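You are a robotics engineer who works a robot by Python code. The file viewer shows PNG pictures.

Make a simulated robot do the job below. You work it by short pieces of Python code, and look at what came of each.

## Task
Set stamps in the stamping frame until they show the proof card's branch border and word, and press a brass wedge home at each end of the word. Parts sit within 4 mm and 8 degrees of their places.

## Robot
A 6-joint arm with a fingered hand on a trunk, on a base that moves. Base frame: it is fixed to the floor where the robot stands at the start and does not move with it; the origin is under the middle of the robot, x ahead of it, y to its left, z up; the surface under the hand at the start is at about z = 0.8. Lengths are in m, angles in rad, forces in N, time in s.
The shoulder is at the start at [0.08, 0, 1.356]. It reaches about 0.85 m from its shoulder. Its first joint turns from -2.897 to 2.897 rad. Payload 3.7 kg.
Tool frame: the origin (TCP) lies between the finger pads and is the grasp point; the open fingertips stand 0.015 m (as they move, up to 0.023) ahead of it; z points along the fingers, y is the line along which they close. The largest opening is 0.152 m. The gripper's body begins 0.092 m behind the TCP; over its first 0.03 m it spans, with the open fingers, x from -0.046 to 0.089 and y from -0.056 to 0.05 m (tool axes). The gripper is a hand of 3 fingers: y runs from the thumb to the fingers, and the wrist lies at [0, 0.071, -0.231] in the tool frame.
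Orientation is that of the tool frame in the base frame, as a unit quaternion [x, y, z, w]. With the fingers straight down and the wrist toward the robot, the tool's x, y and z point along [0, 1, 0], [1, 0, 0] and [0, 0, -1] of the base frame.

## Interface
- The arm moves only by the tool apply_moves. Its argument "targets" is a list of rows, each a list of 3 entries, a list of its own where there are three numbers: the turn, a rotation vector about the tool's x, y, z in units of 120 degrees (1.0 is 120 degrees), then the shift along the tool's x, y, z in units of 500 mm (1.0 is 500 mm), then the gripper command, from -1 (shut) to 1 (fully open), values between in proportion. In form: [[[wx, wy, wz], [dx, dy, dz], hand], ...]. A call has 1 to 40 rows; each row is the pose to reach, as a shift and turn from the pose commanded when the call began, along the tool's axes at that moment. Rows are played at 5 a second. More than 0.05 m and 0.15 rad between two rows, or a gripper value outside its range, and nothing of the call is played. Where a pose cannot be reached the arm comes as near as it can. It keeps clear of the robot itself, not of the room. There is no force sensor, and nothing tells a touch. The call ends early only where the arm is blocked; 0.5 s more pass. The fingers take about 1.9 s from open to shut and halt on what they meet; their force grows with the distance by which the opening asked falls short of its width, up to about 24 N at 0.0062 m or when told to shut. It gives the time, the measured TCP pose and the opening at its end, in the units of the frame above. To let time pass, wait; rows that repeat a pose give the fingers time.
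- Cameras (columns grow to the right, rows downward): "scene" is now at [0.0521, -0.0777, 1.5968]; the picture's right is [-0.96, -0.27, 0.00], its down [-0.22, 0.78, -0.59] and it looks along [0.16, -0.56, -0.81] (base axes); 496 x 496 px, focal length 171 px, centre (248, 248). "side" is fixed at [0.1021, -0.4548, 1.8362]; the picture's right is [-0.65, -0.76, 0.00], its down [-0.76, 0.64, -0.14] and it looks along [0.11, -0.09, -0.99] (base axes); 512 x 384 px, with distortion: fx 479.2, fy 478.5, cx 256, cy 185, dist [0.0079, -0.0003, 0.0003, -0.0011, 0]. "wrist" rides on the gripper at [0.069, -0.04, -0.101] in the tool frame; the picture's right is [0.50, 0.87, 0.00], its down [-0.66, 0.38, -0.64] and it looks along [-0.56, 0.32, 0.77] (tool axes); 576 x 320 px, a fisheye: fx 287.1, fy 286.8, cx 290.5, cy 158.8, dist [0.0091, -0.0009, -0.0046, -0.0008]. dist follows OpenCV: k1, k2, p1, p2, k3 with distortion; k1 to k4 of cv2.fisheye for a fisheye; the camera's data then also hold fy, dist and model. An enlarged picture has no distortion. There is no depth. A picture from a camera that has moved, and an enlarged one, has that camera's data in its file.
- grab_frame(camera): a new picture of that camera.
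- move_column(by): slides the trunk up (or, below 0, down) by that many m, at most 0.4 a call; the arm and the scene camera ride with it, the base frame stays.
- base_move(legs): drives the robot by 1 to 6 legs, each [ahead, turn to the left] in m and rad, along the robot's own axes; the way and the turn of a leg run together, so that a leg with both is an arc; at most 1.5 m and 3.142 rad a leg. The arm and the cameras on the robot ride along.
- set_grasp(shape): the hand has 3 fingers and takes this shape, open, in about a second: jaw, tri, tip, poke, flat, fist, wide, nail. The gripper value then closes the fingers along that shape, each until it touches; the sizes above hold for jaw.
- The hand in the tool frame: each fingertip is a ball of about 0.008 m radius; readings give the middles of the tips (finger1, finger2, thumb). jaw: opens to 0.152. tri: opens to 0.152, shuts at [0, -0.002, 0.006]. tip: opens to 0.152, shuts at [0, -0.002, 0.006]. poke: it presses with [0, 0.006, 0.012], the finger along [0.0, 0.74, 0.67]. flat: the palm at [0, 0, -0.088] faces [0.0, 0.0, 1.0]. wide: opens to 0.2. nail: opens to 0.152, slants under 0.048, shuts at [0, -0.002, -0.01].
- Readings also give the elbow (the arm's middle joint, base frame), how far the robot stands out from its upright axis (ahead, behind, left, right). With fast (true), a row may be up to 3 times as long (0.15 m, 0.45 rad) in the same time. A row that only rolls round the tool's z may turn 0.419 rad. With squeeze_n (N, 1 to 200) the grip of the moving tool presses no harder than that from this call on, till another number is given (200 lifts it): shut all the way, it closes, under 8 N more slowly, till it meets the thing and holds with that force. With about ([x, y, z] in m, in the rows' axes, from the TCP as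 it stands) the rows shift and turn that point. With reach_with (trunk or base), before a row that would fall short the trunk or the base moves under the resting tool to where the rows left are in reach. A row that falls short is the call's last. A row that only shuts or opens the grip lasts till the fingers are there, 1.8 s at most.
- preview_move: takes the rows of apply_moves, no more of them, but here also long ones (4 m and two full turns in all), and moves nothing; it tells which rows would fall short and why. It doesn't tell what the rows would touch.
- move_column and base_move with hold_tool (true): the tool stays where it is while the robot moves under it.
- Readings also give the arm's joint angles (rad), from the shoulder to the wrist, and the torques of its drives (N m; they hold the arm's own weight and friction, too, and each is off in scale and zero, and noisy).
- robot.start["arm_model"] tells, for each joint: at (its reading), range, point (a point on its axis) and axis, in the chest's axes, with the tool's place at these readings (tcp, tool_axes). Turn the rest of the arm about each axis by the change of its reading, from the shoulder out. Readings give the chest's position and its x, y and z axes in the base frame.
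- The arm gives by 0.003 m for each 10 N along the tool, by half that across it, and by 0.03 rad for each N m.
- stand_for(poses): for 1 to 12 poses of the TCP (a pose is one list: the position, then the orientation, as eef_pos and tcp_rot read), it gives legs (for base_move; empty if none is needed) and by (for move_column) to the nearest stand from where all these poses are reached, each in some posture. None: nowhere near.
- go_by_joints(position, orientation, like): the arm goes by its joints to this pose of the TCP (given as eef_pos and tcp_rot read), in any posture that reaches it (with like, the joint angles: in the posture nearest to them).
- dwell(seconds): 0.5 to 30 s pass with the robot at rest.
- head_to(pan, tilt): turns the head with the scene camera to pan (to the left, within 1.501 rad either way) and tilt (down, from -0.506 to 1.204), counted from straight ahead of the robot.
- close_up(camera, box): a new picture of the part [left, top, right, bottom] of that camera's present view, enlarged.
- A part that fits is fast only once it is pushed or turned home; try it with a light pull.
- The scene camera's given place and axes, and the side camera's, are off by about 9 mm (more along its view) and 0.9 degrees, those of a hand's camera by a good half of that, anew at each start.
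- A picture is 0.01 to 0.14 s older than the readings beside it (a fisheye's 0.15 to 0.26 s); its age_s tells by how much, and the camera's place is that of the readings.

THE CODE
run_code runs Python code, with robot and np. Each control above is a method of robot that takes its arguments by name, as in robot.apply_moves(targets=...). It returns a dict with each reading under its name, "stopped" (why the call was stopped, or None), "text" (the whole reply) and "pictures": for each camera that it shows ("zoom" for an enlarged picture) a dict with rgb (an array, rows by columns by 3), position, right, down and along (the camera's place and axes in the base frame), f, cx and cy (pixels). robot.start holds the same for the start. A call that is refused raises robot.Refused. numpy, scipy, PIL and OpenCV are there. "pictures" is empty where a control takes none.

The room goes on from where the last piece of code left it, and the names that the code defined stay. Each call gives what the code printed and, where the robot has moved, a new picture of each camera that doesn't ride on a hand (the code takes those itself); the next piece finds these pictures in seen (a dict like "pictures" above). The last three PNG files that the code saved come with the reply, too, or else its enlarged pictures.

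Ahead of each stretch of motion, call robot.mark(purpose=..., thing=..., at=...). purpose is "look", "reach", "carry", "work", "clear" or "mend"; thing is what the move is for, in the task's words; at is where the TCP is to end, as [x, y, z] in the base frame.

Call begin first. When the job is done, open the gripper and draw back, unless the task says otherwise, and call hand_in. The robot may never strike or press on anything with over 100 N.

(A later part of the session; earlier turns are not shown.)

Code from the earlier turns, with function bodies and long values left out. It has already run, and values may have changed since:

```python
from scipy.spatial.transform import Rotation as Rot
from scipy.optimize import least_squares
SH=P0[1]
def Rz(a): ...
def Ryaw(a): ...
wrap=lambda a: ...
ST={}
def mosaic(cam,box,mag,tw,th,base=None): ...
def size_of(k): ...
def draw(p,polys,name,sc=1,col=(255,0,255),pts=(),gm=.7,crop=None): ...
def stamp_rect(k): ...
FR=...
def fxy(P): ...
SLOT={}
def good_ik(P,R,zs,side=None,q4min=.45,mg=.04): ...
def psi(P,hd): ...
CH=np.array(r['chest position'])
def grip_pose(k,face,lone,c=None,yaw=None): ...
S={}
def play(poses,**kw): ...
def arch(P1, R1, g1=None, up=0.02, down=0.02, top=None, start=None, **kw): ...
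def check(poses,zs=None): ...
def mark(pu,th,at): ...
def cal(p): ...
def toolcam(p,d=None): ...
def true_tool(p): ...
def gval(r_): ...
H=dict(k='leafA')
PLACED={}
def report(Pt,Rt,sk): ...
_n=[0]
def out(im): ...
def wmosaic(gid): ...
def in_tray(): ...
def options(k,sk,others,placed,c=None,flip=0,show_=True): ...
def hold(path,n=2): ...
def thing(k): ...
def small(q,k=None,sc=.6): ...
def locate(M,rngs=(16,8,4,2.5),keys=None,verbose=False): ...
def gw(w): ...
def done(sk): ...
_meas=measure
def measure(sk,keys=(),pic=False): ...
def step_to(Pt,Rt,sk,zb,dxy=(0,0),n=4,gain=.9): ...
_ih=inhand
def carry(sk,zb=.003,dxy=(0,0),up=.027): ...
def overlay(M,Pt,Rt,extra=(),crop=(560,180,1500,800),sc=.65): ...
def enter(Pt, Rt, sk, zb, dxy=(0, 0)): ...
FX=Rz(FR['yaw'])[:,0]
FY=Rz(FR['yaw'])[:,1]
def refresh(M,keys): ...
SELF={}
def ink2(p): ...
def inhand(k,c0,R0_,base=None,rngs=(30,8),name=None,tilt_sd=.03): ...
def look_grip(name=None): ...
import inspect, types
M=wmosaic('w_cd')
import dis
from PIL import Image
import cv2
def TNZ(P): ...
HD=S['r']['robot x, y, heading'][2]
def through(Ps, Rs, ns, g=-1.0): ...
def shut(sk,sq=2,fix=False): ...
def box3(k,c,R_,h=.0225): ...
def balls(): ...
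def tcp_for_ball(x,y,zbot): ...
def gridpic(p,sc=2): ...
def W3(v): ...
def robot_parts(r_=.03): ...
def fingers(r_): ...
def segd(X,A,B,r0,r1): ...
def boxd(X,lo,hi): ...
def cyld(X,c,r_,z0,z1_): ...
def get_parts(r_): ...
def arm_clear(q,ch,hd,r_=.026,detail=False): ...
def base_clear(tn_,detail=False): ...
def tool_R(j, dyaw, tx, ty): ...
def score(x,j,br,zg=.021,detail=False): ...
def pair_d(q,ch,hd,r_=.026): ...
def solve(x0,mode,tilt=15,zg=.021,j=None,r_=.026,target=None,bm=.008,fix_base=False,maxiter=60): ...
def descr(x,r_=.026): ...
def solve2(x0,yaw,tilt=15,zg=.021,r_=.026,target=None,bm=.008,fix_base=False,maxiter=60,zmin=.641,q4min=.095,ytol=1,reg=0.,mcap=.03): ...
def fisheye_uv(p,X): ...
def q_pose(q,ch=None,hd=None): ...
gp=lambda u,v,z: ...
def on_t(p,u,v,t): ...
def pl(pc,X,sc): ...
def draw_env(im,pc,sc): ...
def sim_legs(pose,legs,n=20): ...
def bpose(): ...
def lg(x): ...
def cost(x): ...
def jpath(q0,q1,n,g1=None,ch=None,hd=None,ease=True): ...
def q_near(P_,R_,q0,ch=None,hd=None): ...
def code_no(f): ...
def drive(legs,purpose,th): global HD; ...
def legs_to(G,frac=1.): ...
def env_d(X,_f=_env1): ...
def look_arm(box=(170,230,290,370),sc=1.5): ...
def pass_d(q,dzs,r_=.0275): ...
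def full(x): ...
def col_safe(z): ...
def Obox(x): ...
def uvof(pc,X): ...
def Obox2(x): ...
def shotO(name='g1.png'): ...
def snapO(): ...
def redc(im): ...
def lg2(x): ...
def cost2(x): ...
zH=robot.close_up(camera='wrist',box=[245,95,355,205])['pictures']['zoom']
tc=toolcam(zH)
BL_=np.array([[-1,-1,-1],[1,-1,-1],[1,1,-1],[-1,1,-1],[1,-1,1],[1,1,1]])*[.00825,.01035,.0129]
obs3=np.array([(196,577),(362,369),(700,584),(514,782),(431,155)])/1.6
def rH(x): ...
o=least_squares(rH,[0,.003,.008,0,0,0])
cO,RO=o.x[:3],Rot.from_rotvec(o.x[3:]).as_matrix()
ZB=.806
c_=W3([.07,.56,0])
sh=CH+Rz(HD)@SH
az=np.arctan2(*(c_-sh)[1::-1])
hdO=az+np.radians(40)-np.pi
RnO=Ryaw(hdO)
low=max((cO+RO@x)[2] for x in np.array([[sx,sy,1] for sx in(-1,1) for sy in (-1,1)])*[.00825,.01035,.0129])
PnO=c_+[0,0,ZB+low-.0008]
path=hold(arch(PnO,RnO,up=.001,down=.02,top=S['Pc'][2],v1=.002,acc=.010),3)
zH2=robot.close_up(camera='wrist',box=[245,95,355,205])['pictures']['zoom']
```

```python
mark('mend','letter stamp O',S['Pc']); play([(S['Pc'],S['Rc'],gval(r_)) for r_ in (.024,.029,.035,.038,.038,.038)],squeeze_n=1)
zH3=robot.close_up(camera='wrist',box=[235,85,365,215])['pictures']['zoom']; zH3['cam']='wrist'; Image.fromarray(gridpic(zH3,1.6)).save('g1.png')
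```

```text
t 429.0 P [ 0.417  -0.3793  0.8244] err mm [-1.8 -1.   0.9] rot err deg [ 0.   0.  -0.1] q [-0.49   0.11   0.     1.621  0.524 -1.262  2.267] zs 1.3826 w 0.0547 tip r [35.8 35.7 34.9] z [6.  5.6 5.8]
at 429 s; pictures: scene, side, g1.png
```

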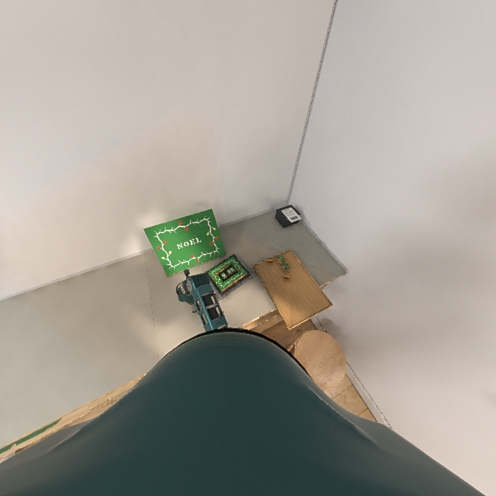

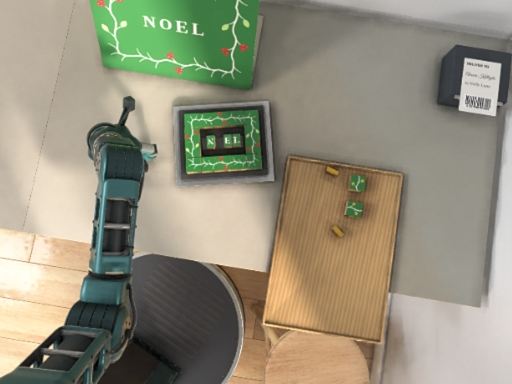

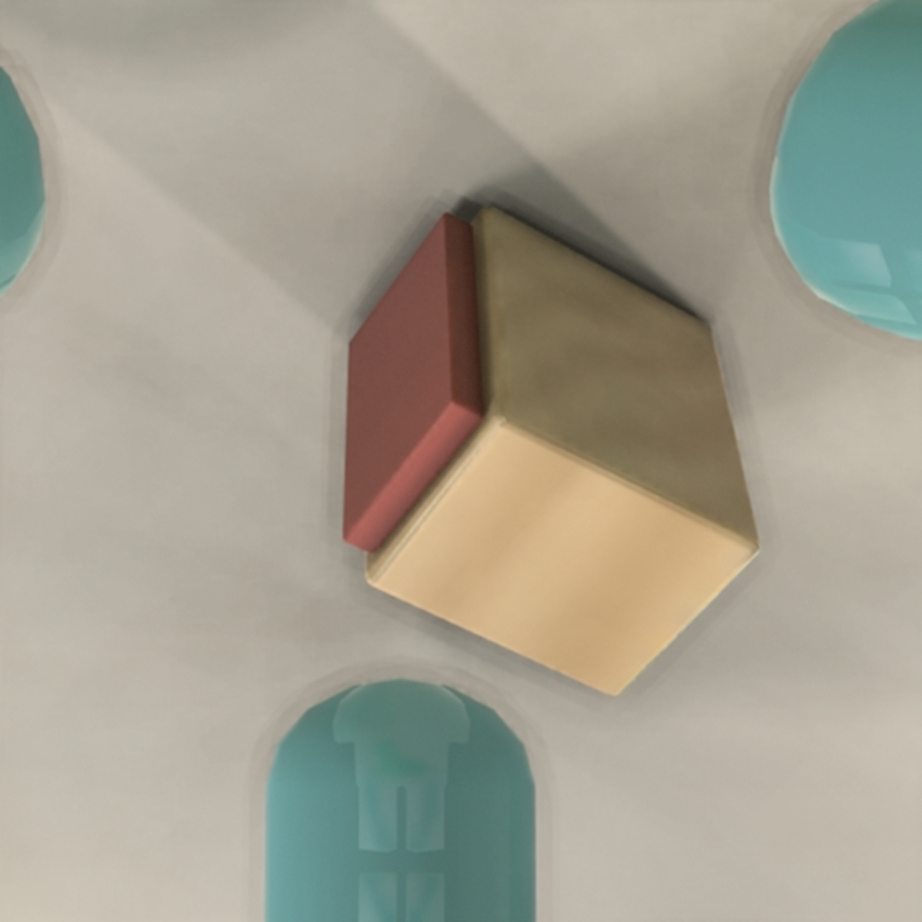

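```python
tc=toolcam(zH3); obs4=np.array([(364,581),(499,418),(762,548),(617,699),(486,203),(711,322)])/1.6
o=least_squares(lambda x:(uvof(tc,x[:3]+BL_@Rz(x[3]).T)-obs4).ravel(),[0,.008,.005,0]); c4,R4=o.x[:3],Rz(o.x[3]); print((c4*1000).round(1),np.degrees(o.x[3]).round(1),o.fun.round(1))
bl=balls(); print('balls',(bl*1000).round(1)); zfl=c4[2]+.0129; print('bench at tool z',zfl,'-> ZB',S['Pc'][2]-zfl)
# block axes in the tool frame: ex across, ey toward the green face; pivot on the rubber side
ex,ey=R4[:,0],R4[:,1]; piv=c4-ey*(.01035+.002); piv[2]=zfl; Hh=.01035*2+.002
def ball_at(th,gap=0,h0=.0205):
    a_,h_=Hh+.0107+gap,h0-.0107*th*.8; return piv+ey*(a_*np.cos(th)-h_*np.sin(th))+np.array([0,0,-1.])*(a_*np.sin(th)+h_*np.cos(th))
def cmd_for(b_): return S['Pc']+S['Rc']@(b_-bl[0])
b_start=ball_at(0,.004); mid=bl[0]+ey*((b_start-bl[0])@ey+.001)+ex*((b_start-bl[0])@ex)*.25+np.array([0,0,(b_start-bl[0])[2]])*.6
pth=through([cmd_for(mid),cmd_for(b_start)],[S['Rc']]*2,[3,3],g=S['g'])
arc=[(cmd_for(ball_at(0,.0005)),S['Rc'],S['g'])]+[(cmd_for(ball_at(np.radians(t))),S['Rc'],S['g']) for t in (6,14,23,32,41,49,55)]
def gaps(P_):
    o_=[]
    for b_ in bl:
        v=R4.T@(S['Rc'].T@(P_-S['Pc'])+b_-c4); q_=np.abs(v-[0,-.0015,0])-[.00825,.01185,.0129]; o_.append(round((np.linalg.norm(np.maximum(q_,0))-.0107)*1000,1))
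    return o_
for x in pth+arc: print(np.round(S['Rc'].T@(x[0]-S['Pc'])*1000,1),gaps(x[0]))
print(check(pth+arc))
```

```text
[-0.7 12.3 10. ] 1.1 [ 0.1  1.9  0.3 -1.5 -0.1 -1.  -0.6 -0.7 -0.8 -0.5  1.1  2.2]
balls [[ 33.6  19.4   4. ]
 [-33.6  19.4   4. ]
 [  0.  -38.8   4. ]]
bench at tool z 0.022917701543023937 -> ZB 0.8006002317338785
[-1.5  9.5 -0.4] [np.float64(14.8), np.float64(16.0), np.float64(17.5)]
[-4.8 16.6 -0.7] [np.float64(14.5), np.float64(21.6), np.float64(10.3)]
[-9.  19.4 -0.9] [np.float64(12.9), np.float64(26.5), np.float64(7.4)]
[-15.   19.2  -1.2] [np.float64(8.7), np.float64(31.9), np.float64(8.7)]
[-23.9  18.8  -1.4] [np.float64(4.9), np.float64(40.2), np.float64(13.5)]
[-34.8  17.9  -1.6] [np.float64(4.0), np.float64(50.3), np.float64(21.9)]
[-34.7  14.4  -1.6] [np.float64(0.5), np.float64(49.5), np.float64(24.1)]
[-34.7  11.7  -4.1] [np.float64(-2.2), np.float64(49.0), np.float64(25.9)]
[-34.6   8.5  -7. ] [np.float64(-5.4), np.float64(48.6), np.float64(28.2)]
[-34.5   4.6  -9.8] [np.float64(-7.4), np.float64(48.3), np.float64(31.3)]
[-34.4   0.5 -12.1] [np.float64(-5.5), np.float64(48.4), np.float64(34.7)]
[-34.4  -3.7 -13.8] [np.float64(-3.7), np.float64(48.6), np.float64(38.4)]
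[-34.3  -7.5 -14.9] [np.float64(-2.6), np.float64(48.8), np.float64(41.7)]
[-34.2 -10.4 -15.5] [np.float64(-2.1), np.float64(48.8), np.float64(44.3)]
rows 14 margin 0.609 q4 1.64 elbow z 1.041 step 0.03
True
at 429 s; pictures: none, as the robot has not moved
```

```python
P_before=S['Pc'].copy(); mark('mend','letter stamp O',arc[-1][0]); play(hold(pth+arc,3))
zH4=robot.close_up(camera='wrist',box=[200,0,380,180])['pictures']['zoom']; zH4['cam']='wrist'; Image.fromarray(gridpic(zH4,1.6)).save('g1.png')
```

```text
t 432.5 P [ 0.4277 -0.3465  0.8394] err mm [-0.5 -2.7  0.4] rot err deg [ 0.   0.  -0.1] q [-0.586  0.066  0.     1.737  0.469 -1.279  2.388] zs 1.3826 w 0.0547 tip r [35.8 35.7 34.9] z [6.  5.6 5.8]
at 433 s; pictures: scene, side, g1.png
```

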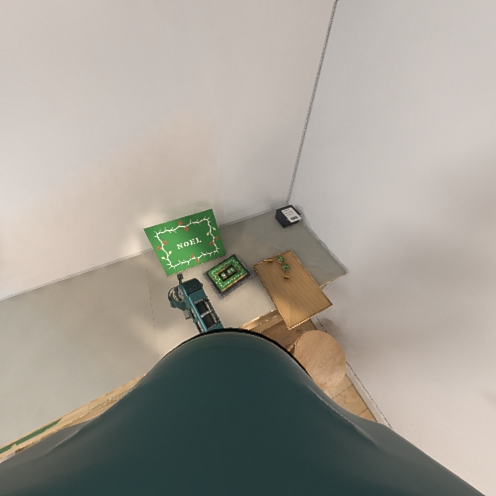

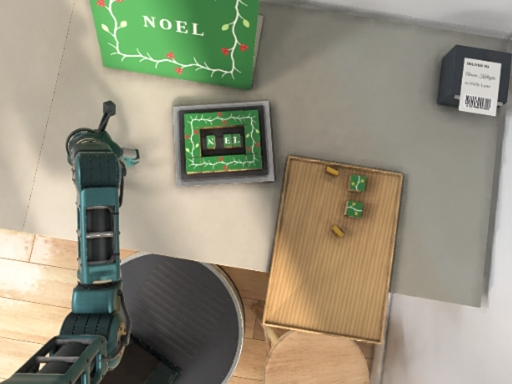

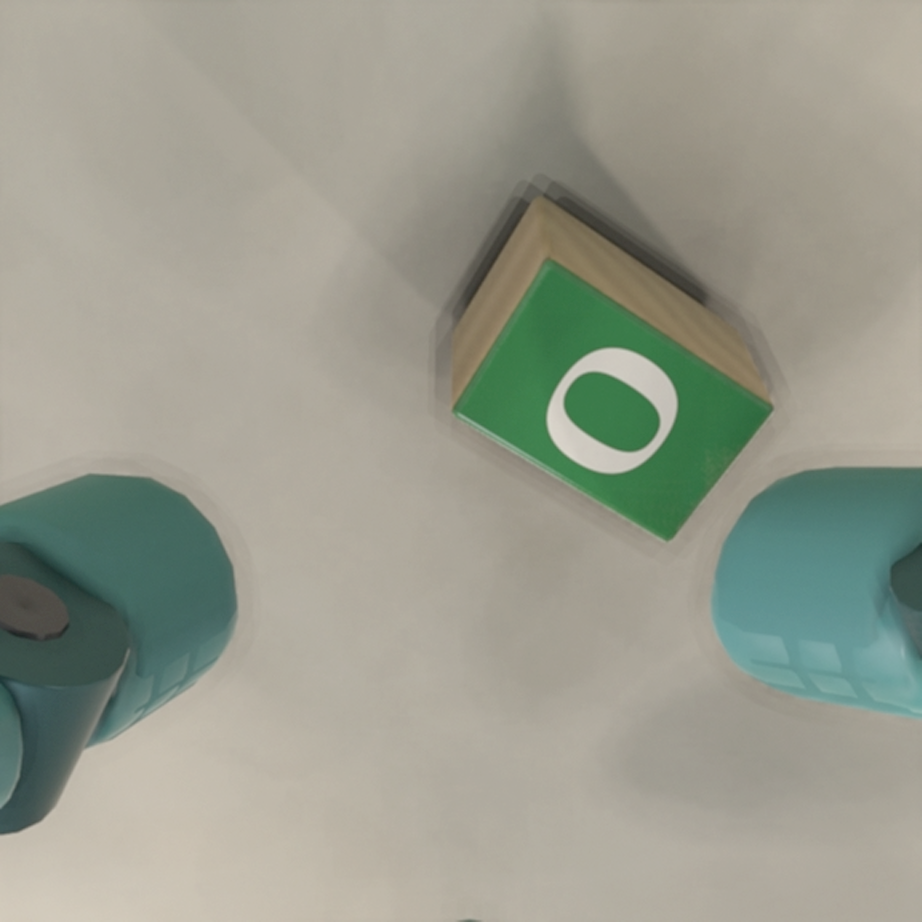

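```python
tc=toolcam(zH4); w_,l_=size_of('O'); Rf=np.diag([1.,-1,-1]); CR=np.array([[1,1,0],[1,-1,0],[-1,-1,0],[-1,1,0]])*[w_/2,l_/2,0]
o=least_squares(lambda x:(uvof(tc,x[:3]+CR@(Rz(x[3])@Rf).T)-np.array([(549,258),(774,406),(670,542),(453,411)])/1.6).ravel(),[.033,-.003,.015,0]); print((o.x[:3]*1000).round(1),np.degrees(o.x[3]),o.fun.round(1))
SELF.pop('O',None); c5,R5,q5=inhand('O',o.x[:3],Rz(o.x[3])@Rf,tilt_sd=.005)
Rw5=S['Rc']@R5; ST['O'].update(c=S['Pc']+S['Rc']@c5,yaw=np.arctan2(Rw5[1,0],Rw5[0,0]),lost=False); print(ST['O'])
P_,hd_,r_=grip_pose('O',1,2); Rn=Ryaw(hd_); Pg=P_+[0,0,.0052]; print(np.degrees(wrap(hd_-hdO)),(Pg-S['Pc'])*1000)
H.clear(); H.update(k=None,next='O',face=1,lone=2,d=-.0012,r=r_+.004,Pg=Pg,hd=hd_)
zc=Pg[2]+.0135; dxy=(Pg-S['Pc'])*[1,1,0]
path=through([np.r_[(S['Pc']+.15*dxy)[:2],zc],np.r_[Pg[:2],zc],Pg],[S['Rc'],Rn,Rn],[2,4,4],g=[S['g'],gval(r_+.004),gval(r_+.004)])
assert check(path); mark('reach',thing('O'),Pg); play(hold(path,3)); look_grip(); small(H['q'],sc=.6)
```

```text
[33.3 -4.1 17. ] 1.2762917585776723 [ 0.3 -0.3  0.5  0.2 -0.7 -0.9 -0.2  0.9]
in hand O 4 e 0.20  c [33.71 -4.71 15.32] tilt [0.14 0.11] dyaw 0.20
{'c': array([ 0.4338, -0.3774,  0.8237]), 'a': np.float64(3.318224622843163), 'yaw': np.float64(-1.5691934667515672), 'moved': True, 'lost': False}
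-1.471683582050945 [  7.3432 -33.5639 -10.1159]
rows 10 margin 0.609 q4 1.59 elbow z 1.045 step 0.03
t 435.2 P [ 0.435  -0.3797  0.8306] err mm [-0.5 -2.3  1.7] rot err deg [ 0.32  0.   -0.09] q [-0.529  0.147  0.     1.599  0.496 -1.246  2.332] zs 1.3826 w 0.0329 tip r [22.3 23.  24.3] z [5.5 5.  6. ]
in hand O 4 e 0.12  c [-0.38  1.88  5.67] tilt [ 0.   -0.05] dyaw 0.16
stamp minus aim mm [-0.17  0.38 -0.47]
at 435 s; pictures: scene, side, v178.png
```

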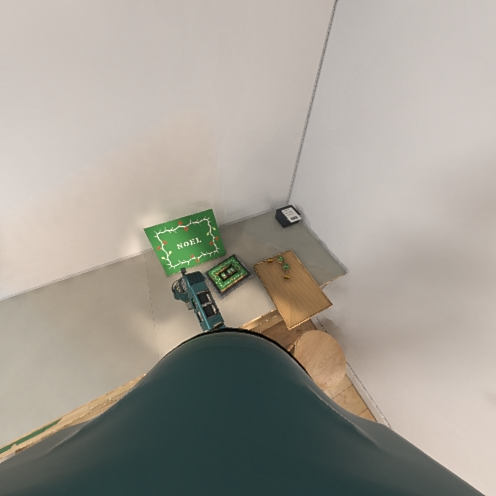

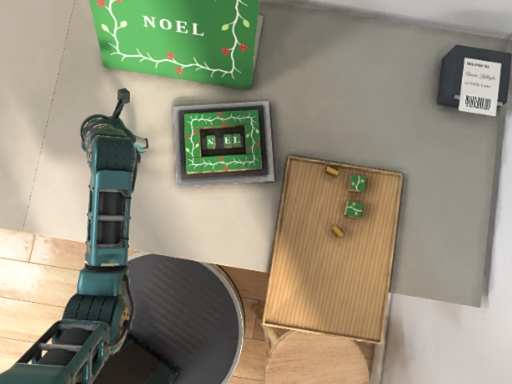

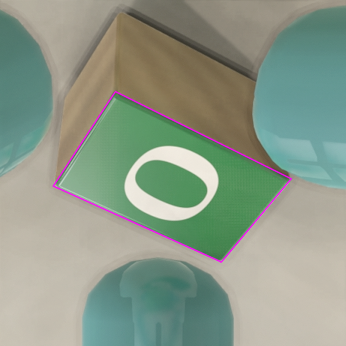

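```python
sk='O'; H['err']=np.array([0,0,-.00065]); ok=shut(sk,sq=2,fix=True)
if ok and H['c'][2]<.0056:
    carry(sk,.0145,(.0012,0)); Pt,Rt=measure(sk,pic=True); refresh(M,['N','E','L'])
else: small(H['q'],sc=.6)
```

```text
t 436.9 P [ 0.4355 -0.3803  0.8283] err mm [-0.  -2.9  0.1] rot err deg [ 0.32  0.   -0.09] q [-0.529  0.145  0.     1.595  0.496 -1.243  2.33 ] zs 1.3826 w 0.0207 tip r [16.4 18.3 18.1] z [6.9 6.1 6.5]
in hand O 3 e 0.02 ph 0.162 c [-1.54  2.26  4.03] tilt [-0.39 -1.87] dyaw -0.06
grip turn [-1.8  0.4 -0.1] tips [16.4 18.3 18.1] expected 18.4 ok
rows 13 margin 0.420 q4 1.48 elbow z 1.050 step 0.08
t 439.6 P [ 0.3223 -0.5554  0.8656] err mm [-1.7 -3.3  1.4] rot err deg [-0.1  -0.05  0.12] q [-0.11   0.321  0.     1.482  0.368 -1.206  2.562] zs 1.3826 w 0.0207 tip r [16.6 18.3 18.1] z [5.8 6.1 6.5]
in hand O 3 e 0.36 ph 0.213 c [ 1.2   0.21 -0.97] tilt [3.31 2.85] dyaw 1.75
locate 42 of 45 rms 0.54 sd mm [0.05 0.07 0.07]
bottom off slot mm [6.38 3.06] top off [7.64 1.97] over wall 20.64 yaw off -1.56 | tool-cmd mm [-2.28 -2.92  0.37] [-0.02  0.    0.07]
  wrist E [2.2 0.2] 0.97
  wrist L [ 4.  -0.1] 0.97
at 440 s; pictures: scene, side, v180.png
```

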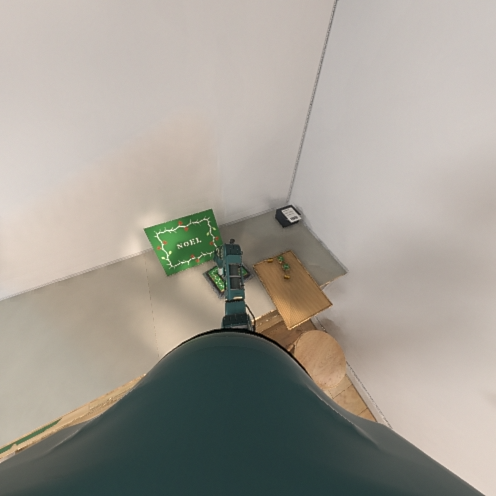

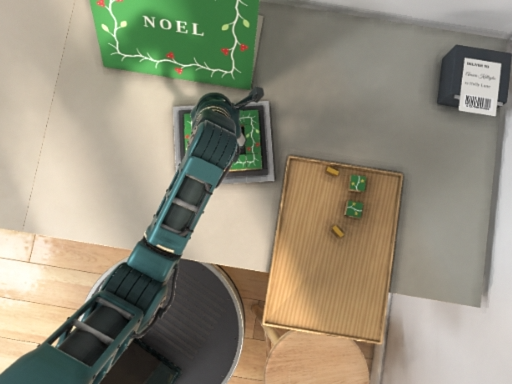

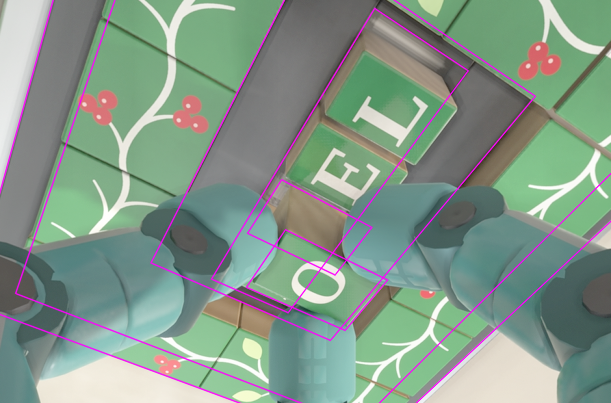

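```python
zH5=robot.close_up(camera='wrist',box=[245,95,355,205])['pictures']['zoom']; zH5['cam']='wrist'; tc=toolcam(zH5); im=gridpic(zH5,1.6)
for c_,R_,col in ((np.array([-.0002,.0025,.0044]),Rf,(255,0,255)),):
    cv2.polylines(im,[(uvof(tc,c_+CR@R_.T)*1.6).astype(np.int32)],True,col)
Image.fromarray(im).save('g1.png'); Image.fromarray(gridpic(zH5,1.6)).save('g2.png'); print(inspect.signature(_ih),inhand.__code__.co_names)
```

```text
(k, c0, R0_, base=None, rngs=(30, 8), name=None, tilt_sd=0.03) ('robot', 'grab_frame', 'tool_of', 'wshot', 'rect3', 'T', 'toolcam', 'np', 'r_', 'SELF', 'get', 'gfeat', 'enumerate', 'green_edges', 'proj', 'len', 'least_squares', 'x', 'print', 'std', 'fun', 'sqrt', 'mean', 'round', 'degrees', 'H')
at 440 s; pictures: g1.png, g2.png
```

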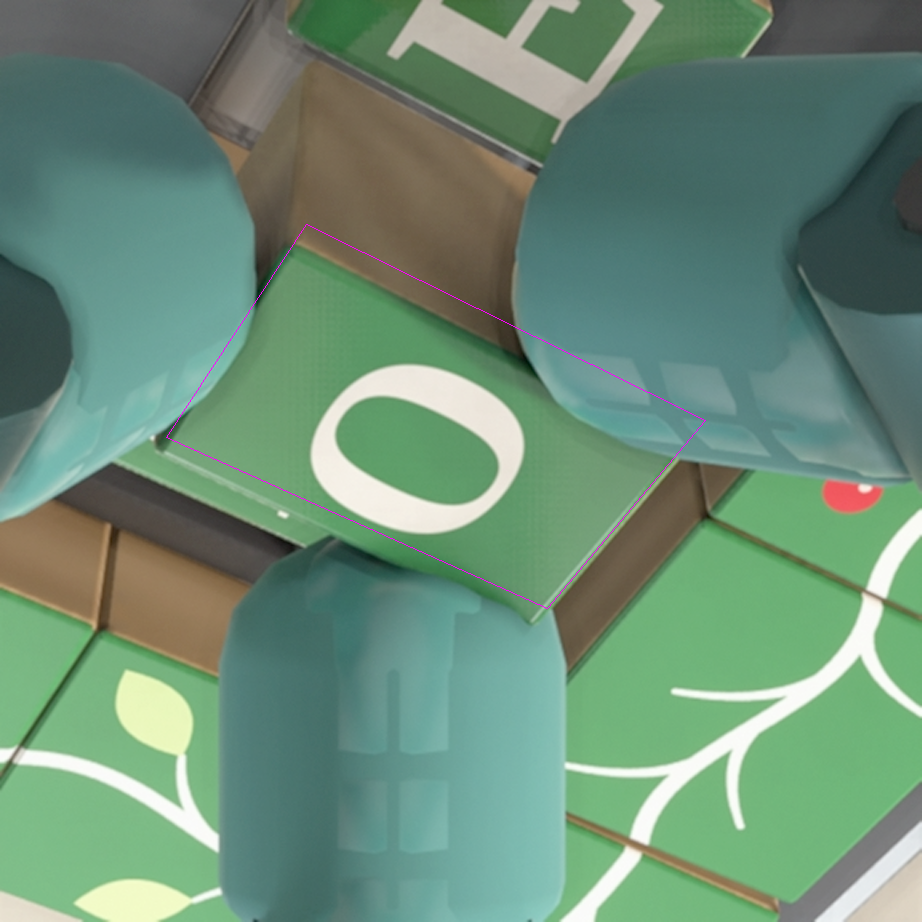

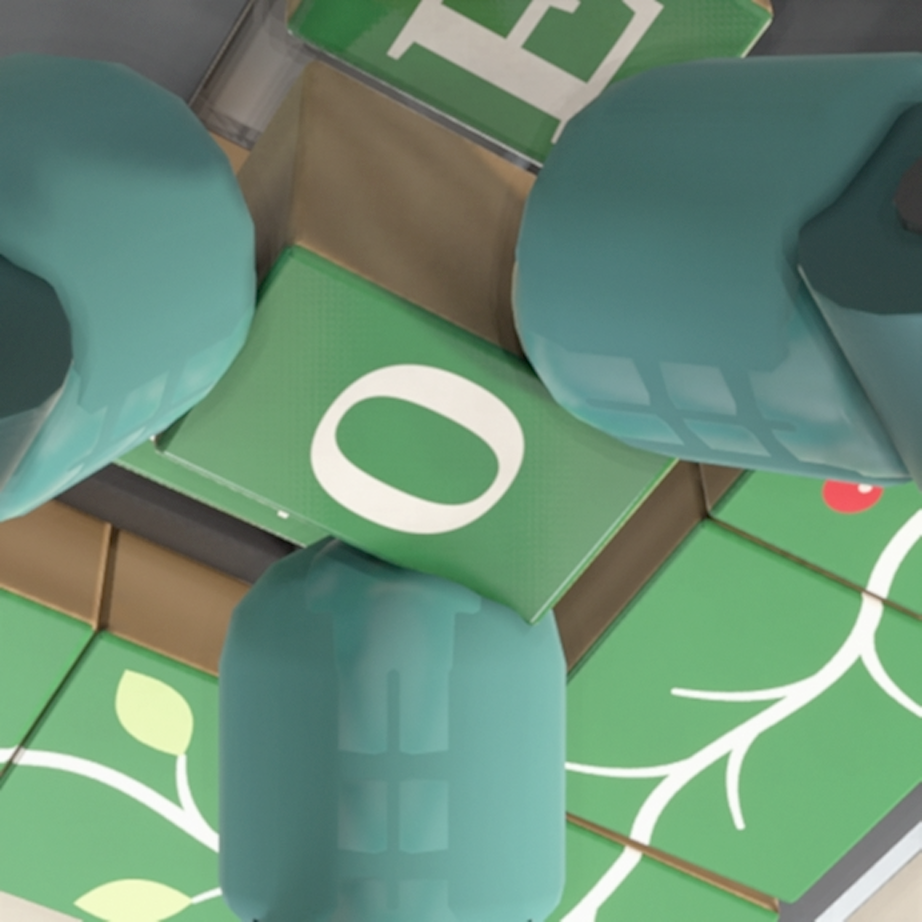

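```python
def ptline(U0,U1,pt): d_=U1-U0; d_=d_/np.linalg.norm(d_); v=np.array(pt)-U0; return d_[0]*v[1]-d_[1]*v[0]
def rO(x):
    R_=Rot.from_rotvec(x[3:]).as_matrix()@Rf; U=uvof(tc,x[:3]+np.vstack([CR,[w_/2,l_/2,-.0207],[0,0,0]])@R_.T)*1.6
    return np.r_[U[0]-(295,241),U[3]-(153,447),U[2]-(535,626),ptline(U[0],U[1],(520,352)),ptline(U[1],U[2],(680,459)),(U[4]-(311,58))*.5,(U[5]-(418,449))*.3]
o=least_squares(rO,[0,.002,.004,0,0,0]); print((o.x[:3]*1000).round(2),np.degrees(o.x[3:]).round(2),o.fun.round(1))
H['c'],H['R']=o.x[:3].copy(),Rot.from_rotvec(o.x[3:]).as_matrix()@Rf
REF=zH5['rgb'].copy()
def glyph_shift():
    z_=robot.close_up(camera='wrist',box=[245,95,355,205])['pictures']['zoom']; f=lambda im:ink2(im).astype(np.float32) if False else im[...,0].astype(np.float32)
    T=f(REF)[215:345,180:340]; r_=cv2.matchTemplate(f(z_['rgb']),T,cv2.TM_CCOEFF_NORMED); _,mx,_,lc=cv2.minMaxLoc(r_); Image.fromarray(gridpic(z_,1.2)).save('g1.png'); return lc[0]-180,lc[1]-215,round(mx,2)
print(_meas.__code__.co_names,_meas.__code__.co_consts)
def measure_fixed(sk,name='w_fix'):
    global M
    M=wmosaic('%s_%d'%(name,int(S['r']['clock']*10))); o_=locate(M); Pt,Rt=true_tool(M); print('glyph shift px',glyph_shift()); report(Pt,Rt,sk); return Pt,Rt
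report(Pt,Rt,sk); print([(i.opname[:9],i.argval) for i in dis.get_instructions(_meas)][:90])
```

```text
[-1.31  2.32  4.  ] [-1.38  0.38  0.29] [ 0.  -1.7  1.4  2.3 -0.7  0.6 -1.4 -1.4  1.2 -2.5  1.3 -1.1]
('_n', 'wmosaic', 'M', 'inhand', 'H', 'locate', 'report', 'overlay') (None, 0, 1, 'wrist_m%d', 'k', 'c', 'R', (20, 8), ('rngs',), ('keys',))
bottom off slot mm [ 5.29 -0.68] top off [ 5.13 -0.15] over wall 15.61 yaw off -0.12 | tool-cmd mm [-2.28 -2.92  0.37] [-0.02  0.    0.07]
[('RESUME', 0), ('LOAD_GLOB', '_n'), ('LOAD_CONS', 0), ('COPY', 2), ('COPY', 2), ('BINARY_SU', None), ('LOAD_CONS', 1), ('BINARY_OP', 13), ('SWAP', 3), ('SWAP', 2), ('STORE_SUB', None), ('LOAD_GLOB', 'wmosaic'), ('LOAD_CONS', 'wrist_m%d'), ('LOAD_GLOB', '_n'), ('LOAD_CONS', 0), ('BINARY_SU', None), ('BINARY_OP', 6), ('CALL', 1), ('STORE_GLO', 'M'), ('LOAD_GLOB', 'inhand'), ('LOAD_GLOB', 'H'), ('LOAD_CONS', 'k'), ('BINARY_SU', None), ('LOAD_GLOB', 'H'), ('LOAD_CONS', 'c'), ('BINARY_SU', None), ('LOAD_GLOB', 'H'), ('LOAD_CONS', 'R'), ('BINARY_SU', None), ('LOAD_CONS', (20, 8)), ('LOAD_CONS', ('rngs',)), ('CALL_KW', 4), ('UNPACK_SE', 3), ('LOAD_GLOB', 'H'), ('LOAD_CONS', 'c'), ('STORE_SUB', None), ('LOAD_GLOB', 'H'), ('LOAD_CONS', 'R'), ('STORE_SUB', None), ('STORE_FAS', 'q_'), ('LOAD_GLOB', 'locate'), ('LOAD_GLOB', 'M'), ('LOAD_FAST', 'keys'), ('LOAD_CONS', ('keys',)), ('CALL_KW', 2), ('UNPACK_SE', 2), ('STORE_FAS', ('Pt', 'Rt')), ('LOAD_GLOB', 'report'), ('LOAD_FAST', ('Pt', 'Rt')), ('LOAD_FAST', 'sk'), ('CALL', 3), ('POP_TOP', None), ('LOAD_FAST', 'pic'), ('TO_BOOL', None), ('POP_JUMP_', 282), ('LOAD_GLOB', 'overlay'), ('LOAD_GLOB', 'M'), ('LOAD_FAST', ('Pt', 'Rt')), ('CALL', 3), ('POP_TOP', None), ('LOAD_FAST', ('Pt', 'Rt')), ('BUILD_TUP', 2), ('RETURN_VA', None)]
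at 440 s; pictures: none, as the robot has not moved
```

```python
_meas0=_meas
def _meas_fixed(sk,keys=(),pic=False):
    global M
    _n[0]+=1; M=wmosaic('wrist_m%d'%_n[0]); Pt,Rt=locate(M,keys=keys); print('glyph shift px',glyph_shift()); report(Pt,Rt,sk)
    if pic: overlay(M,Pt,Rt)
    return Pt,Rt
_meas=_meas_fixed
step_to(Pt,Rt,sk,.0148,(.0014,0)); Pt,Rt=measure(sk)
```

```text
t 440.5 P [ 0.3243 -0.5523  0.865 ] err mm [-2.  -3.1  1.5] rot err deg [-0.07  0.18  0.18] q [-0.11   0.305  0.     1.497  0.386 -1.194  2.56 ] zs 1.3826 w 0.0198 tip r [16.6 18.3 18.1] z [5.8 6.1 6.5]
locate 41 of 45 rms 0.72 sd mm [0.07 0.08 0.07]
glyph shift px (0, 0, 1.0)
bottom off slot mm [ 0.49 -0.46] top off [ 0.5  -0.37] over wall 14.70 yaw off -0.09 | tool-cmd mm [-2.09 -1.97  0.26] [0.1  0.04 0.11]
at 441 s; pictures: scene, side, g1.png
```

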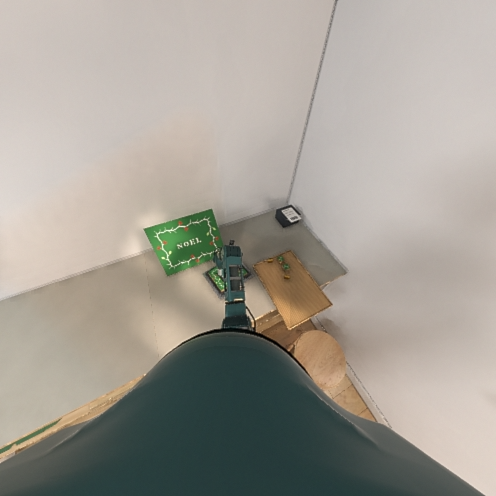

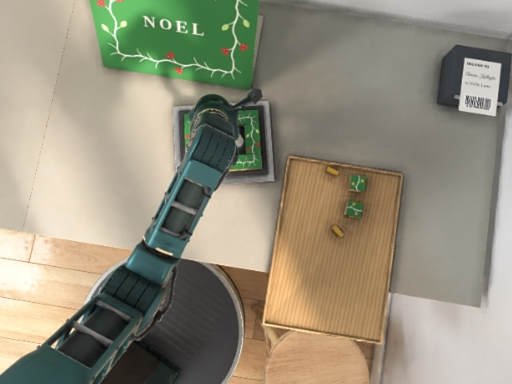

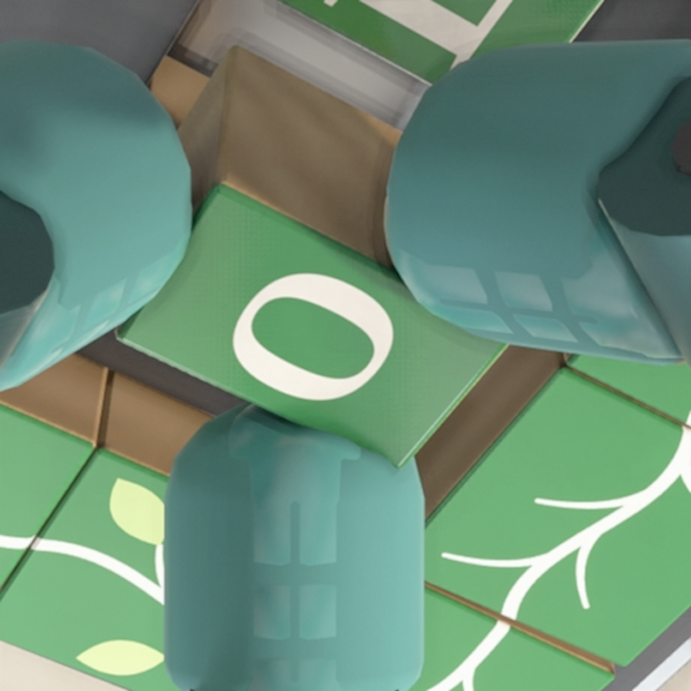

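```python
Pt,Rt=enter(Pt,Rt,sk,.0008,(.0013,.0001))
```

```text
t 442.6 P [ 0.3249 -0.5521  0.85  ] err mm [-1.4 -1.9  0.4] rot err deg [-0.07  0.18  0.18] q [-0.112  0.304  0.     1.447  0.393 -1.145  2.541] zs 1.3826 w 0.0196 tip r [16.6 18.3 18.1] z [5.8 6.1 6.5]
locate 40 of 42 rms 0.75 sd mm [0.05 0.06 0.06]
glyph shift px (0, -3, 0.97)
bottom off slot mm [0.19 0.56] top off [0.19 0.64] over wall 0.49 yaw off -0.09 | tool-cmd mm [-1.06 -1.33 -0.05] [0.06 0.03 0.1 ]
at 443 s; pictures: scene, side, g1.png
```

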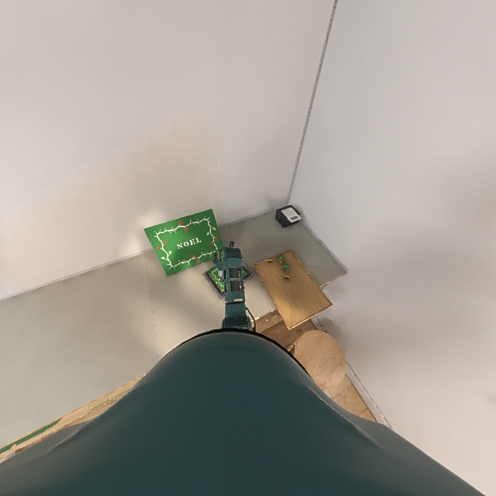

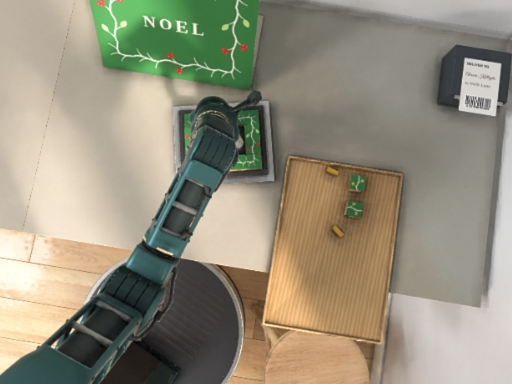

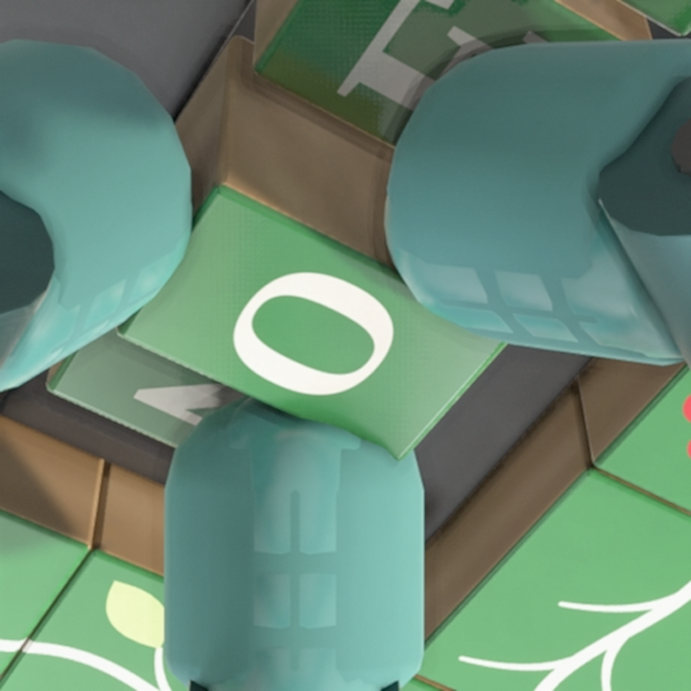

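```python
P_=S['Pc']+FX*.0005-FY*.0004; c0_,R0_=H['c'].copy(),H['R'].copy(); w0=S['r']['grip_width']
mark('clear',thing('O'),P_); play([(P_,S['Rc'],-1.)]*2+[(P_,S['Rc'],gw(w0+.007))]*4,squeeze_n=1)
zH6=robot.close_up(camera='wrist',box=[235,70,355,190])['pictures']['zoom']; zH6['cam']='wrist'; Image.fromarray(gridpic(zH6,1.6)).save('g1.png')
```

```text
t 444.5 P [ 0.3249 -0.5521  0.85  ] err mm [-0.8 -1.8  0.4] rot err deg [-0.07  0.18  0.18] q [-0.112  0.304  0.     1.447  0.393 -1.145  2.541] zs 1.3826 w 0.0257 tip r [21.  21.9 21.6] z [5.3 7.4 6.9]
at 445 s; pictures: scene, side, g1.png
```

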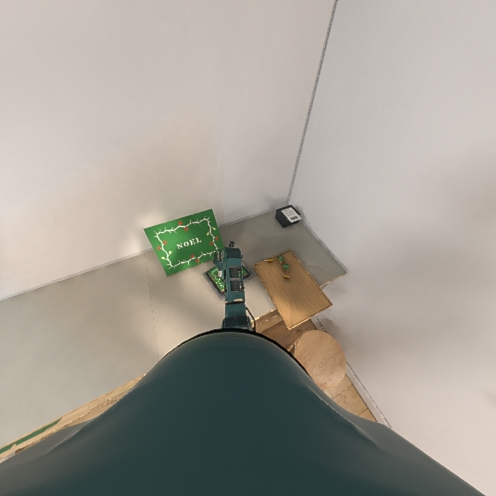

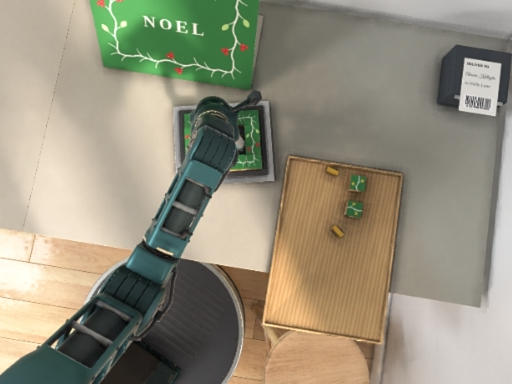

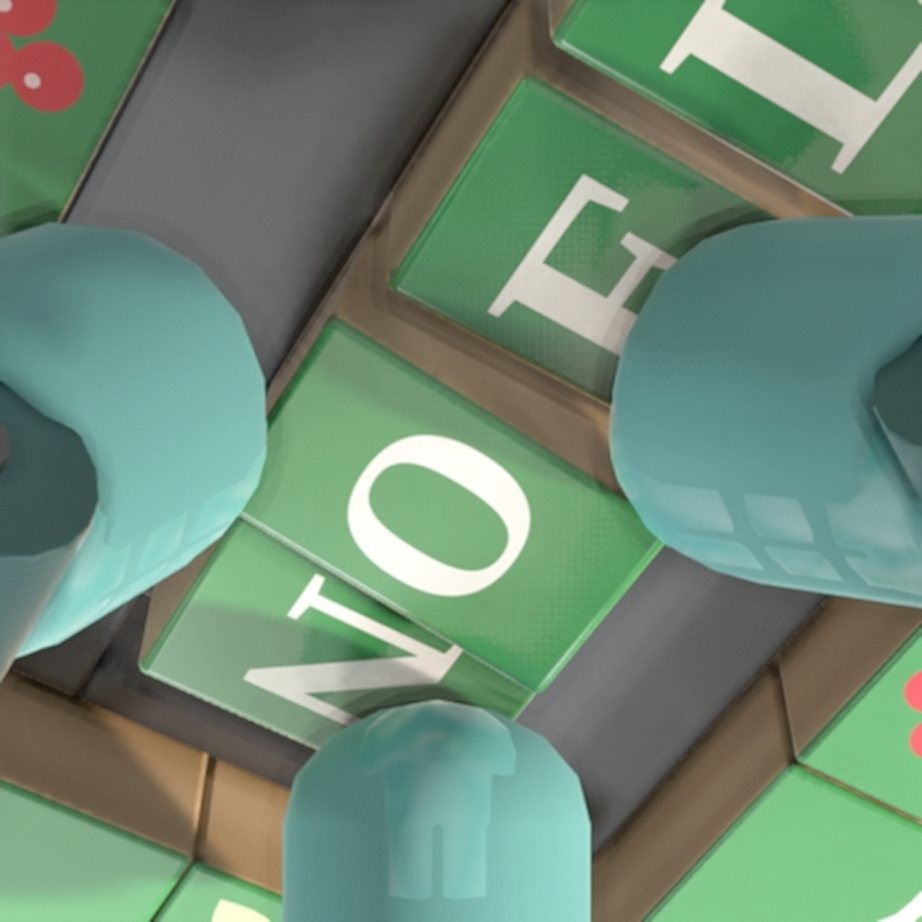

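```python
tc=toolcam(zH6)
def rO2(x):
    R_=Rot.from_rotvec(x[3:]).as_matrix()@Rf; U=uvof(tc,x[:3]+np.vstack([CR,[0,0,0]])@R_.T)*1.6
    return np.r_[U[0]-(335,318),U[2]-(538,696),ptline(U[0],U[1],(622,494)),ptline(U[1],U[2],(661,545)),ptline(U[3],U[2],(243,515)),ptline(U[0],U[3],(268,420)),(U[4]-(439,516))*.5,x[4]*100]
o=least_squares(rO2,[0,.002,.012,0,0,0]); print((o.x[:3]*1000).round(2),np.degrees(o.x[3:]).round(2),o.fun.round(1))
Bw=np.array([Pt+Rt@x for x in box3('O',o.x[:3],Rot.from_rotvec(o.x[3:]).as_matrix()@Rf)]); print((np.array([[*(fxy(x)-SLOT['O']['xy']),x[2]-FR['zw']] for x in Bw])*1000).round(1))
bl=np.array([Pt+Rt@x for x in balls()]); print((np.array([[*fxy(x),x[2]-FR['zw']] for x in bl])*1000).round(1))
```

```text
[-1.61  0.93 13.  ] [-11.32   0.32   0.1 ] [ 0.1 -1.9  0.4 -0.9 -1.7 -0.3 -1.6  1.   1.3 -0.6  0.6]
[[ -8.4 -10.5  15.8]
 [  8.1 -10.4  15.8]
 [  8.   14.9  11.2]
 [ -8.5  14.9  11.3]
 [ -8.4 -14.5  -6.4]
 [  8.1 -14.4  -6.4]
 [  8.   11.  -10.9]
 [ -8.5  10.9 -10.9]]
[[ 14.5  -9.4  22.1]
 [-28.4  -9.5  22.4]
 [ -7.1  27.8  23. ]]
at 445 s; pictures: none, as the robot has not moved
```

```python
_meas=_meas0
errL=Pt-S['Pc']; fi=1; Lx=SLOT['O']['xy'][0]-.0002; print(errL)
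W_=[S['Pc']+[0,0,.008],tcp_for_ball(Lx,-.006,.019),tcp_for_ball(Lx,-.006,.0155),tcp_for_ball(Lx,-.009,.0110)]
path=through(W_,[S['Rc']]*4,[2,3,1,3],g=S['g']); assert check(path)
mark('mend','letter stamp O',W_[-1]); play(hold(path,2)); done('O')
r=robot.close_up(camera='wrist',box=[225,60,385,220])['pictures']['zoom']; r['cam']='wrist'; out(draw(r,[],None,1.4))
```

```text
[-0.0004 -0.0012 -0.    ]
rows 9 margin 0.443 q4 1.39 elbow z 1.067 step 0.03
t 446.9 P [ 0.3135 -0.5684  0.8494] err mm [-0.7 -1.9  0.5] rot err deg [-0.07  0.18  0.18] q [-0.07   0.34   0.     1.388  0.422 -1.141  2.489] zs 1.3826 w 0.0263 tip r [21.  21.1 21.6] z [5.3 6.2 6.9]
at 447 s; pictures: scene, side, v183.png
```

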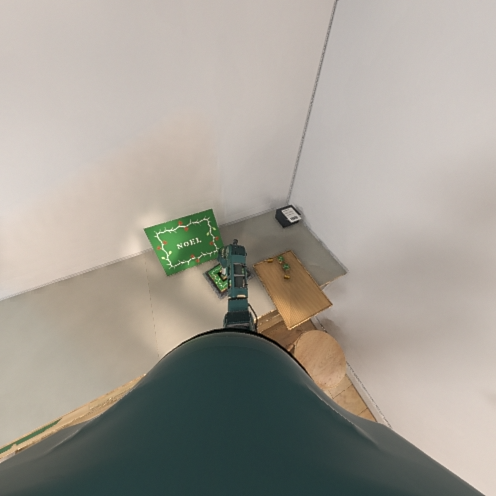

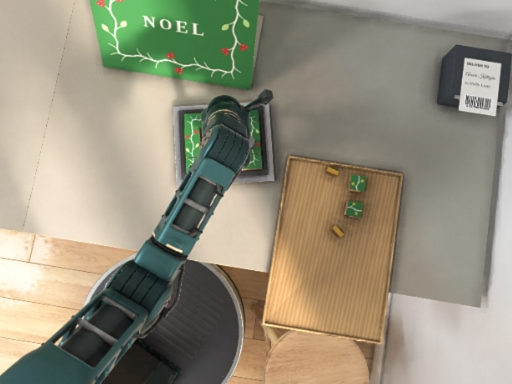

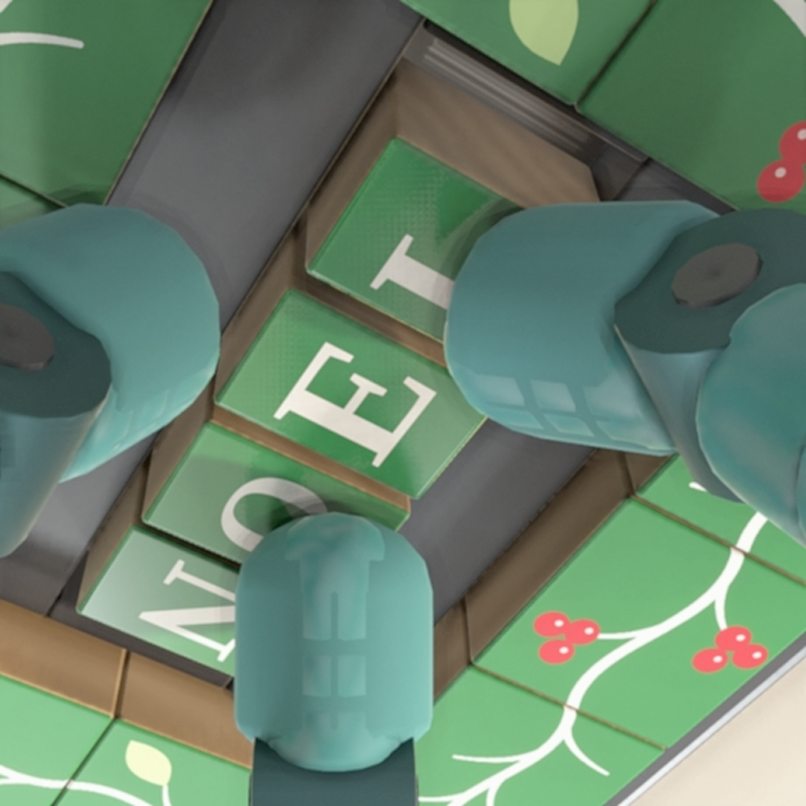

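```python
pw1=mosaic('side',[316,157,348,185],6,32,28); pw2=mosaic('side',[322,217,354,245],6,32,28)
ims=[]
for p,k_ in ((pw1,'wedge1'),(pw2,'wedge2')):
    im=gridpic(p,4); cv2.polylines(im,[(uvof(cal(p),np.array(stamp_rect(k_)))*4).astype(np.int32)],True,(255,0,255)); ims.append(im); print(k_,size_of(k_),ST[k_],p['rgb'].shape)
Image.fromarray(np.hstack(ims)).save('g1.png')
pc_=mosaic('scene',[268,248,308,288],6,40,40); Image.fromarray(gridpic(pc_,4)).save('g2.png')
for k_ in ('wedge1','wedge2'):
  for s2 in ('wL','wR'):
    for fl in (0,1):
        print('flip',fl,end=' '); options(k_,s2,[o for o in in_tray() if o not in (k_,'O')],PLACED,flip=fl); print()
```

```text
wedge1 (0.009, 0.0256) {'c': array([ 0.1209, -0.69  ,  0.8304]), 'yaw': np.float64(-4.330340666834315)} (168, 192, 3)
wedge2 (0.009, 0.0256) {'c': array([ 0.0189, -0.6145,  0.8303]), 'yaw': np.float64(-4.706318872063778)} (168, 192, 3)
flip 0 wedge1 wL {'face': 2, 'lone': 2, 'psi': (21, 113), 'z1': (1.16, 1.42), 'z2': (1.39, 1.43), 'clear': 14.8, 'drop': 10.7}

flip 1 
flip 0 wedge1 wR {'face': 2, 'lone': 2, 'psi': (21, 121), 'z1': (1.16, 1.42), 'z2': (1.36, 1.36), 'clear': 14.8, 'drop': 10.7}

flip 1 
flip 0 wedge2 wL {'face': 2, 'lone': 2, 'psi': (11, 113), 'z1': (1.24, 1.45), 'z2': (1.39, 1.43), 'clear': 10.2, 'drop': 10.7}

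flip 1 wedge2 wL {'face': 3, 'lone': 2, 'psi': (100, 22), 'z1': (1.31, 1.39), 'z2': (1.23, 1.45), 'clear': 13.2, 'drop': 10.7}

flip 0 wedge2 wR {'face': 2, 'lone': 2, 'psi': (11, 121), 'z1': (1.24, 1.45), 'z2': (1.36, 1.36), 'clear': 10.2, 'drop': 10.7}

flip 1 wedge2 wR {'face': 3, 'lone': 2, 'psi': (100, 30), 'z1': (1.31, 1.39), 'z2': (1.21, 1.45), 'clear': 13.2, 'drop': 10.7}
at 447 s; pictures: g1.png, g2.png
```

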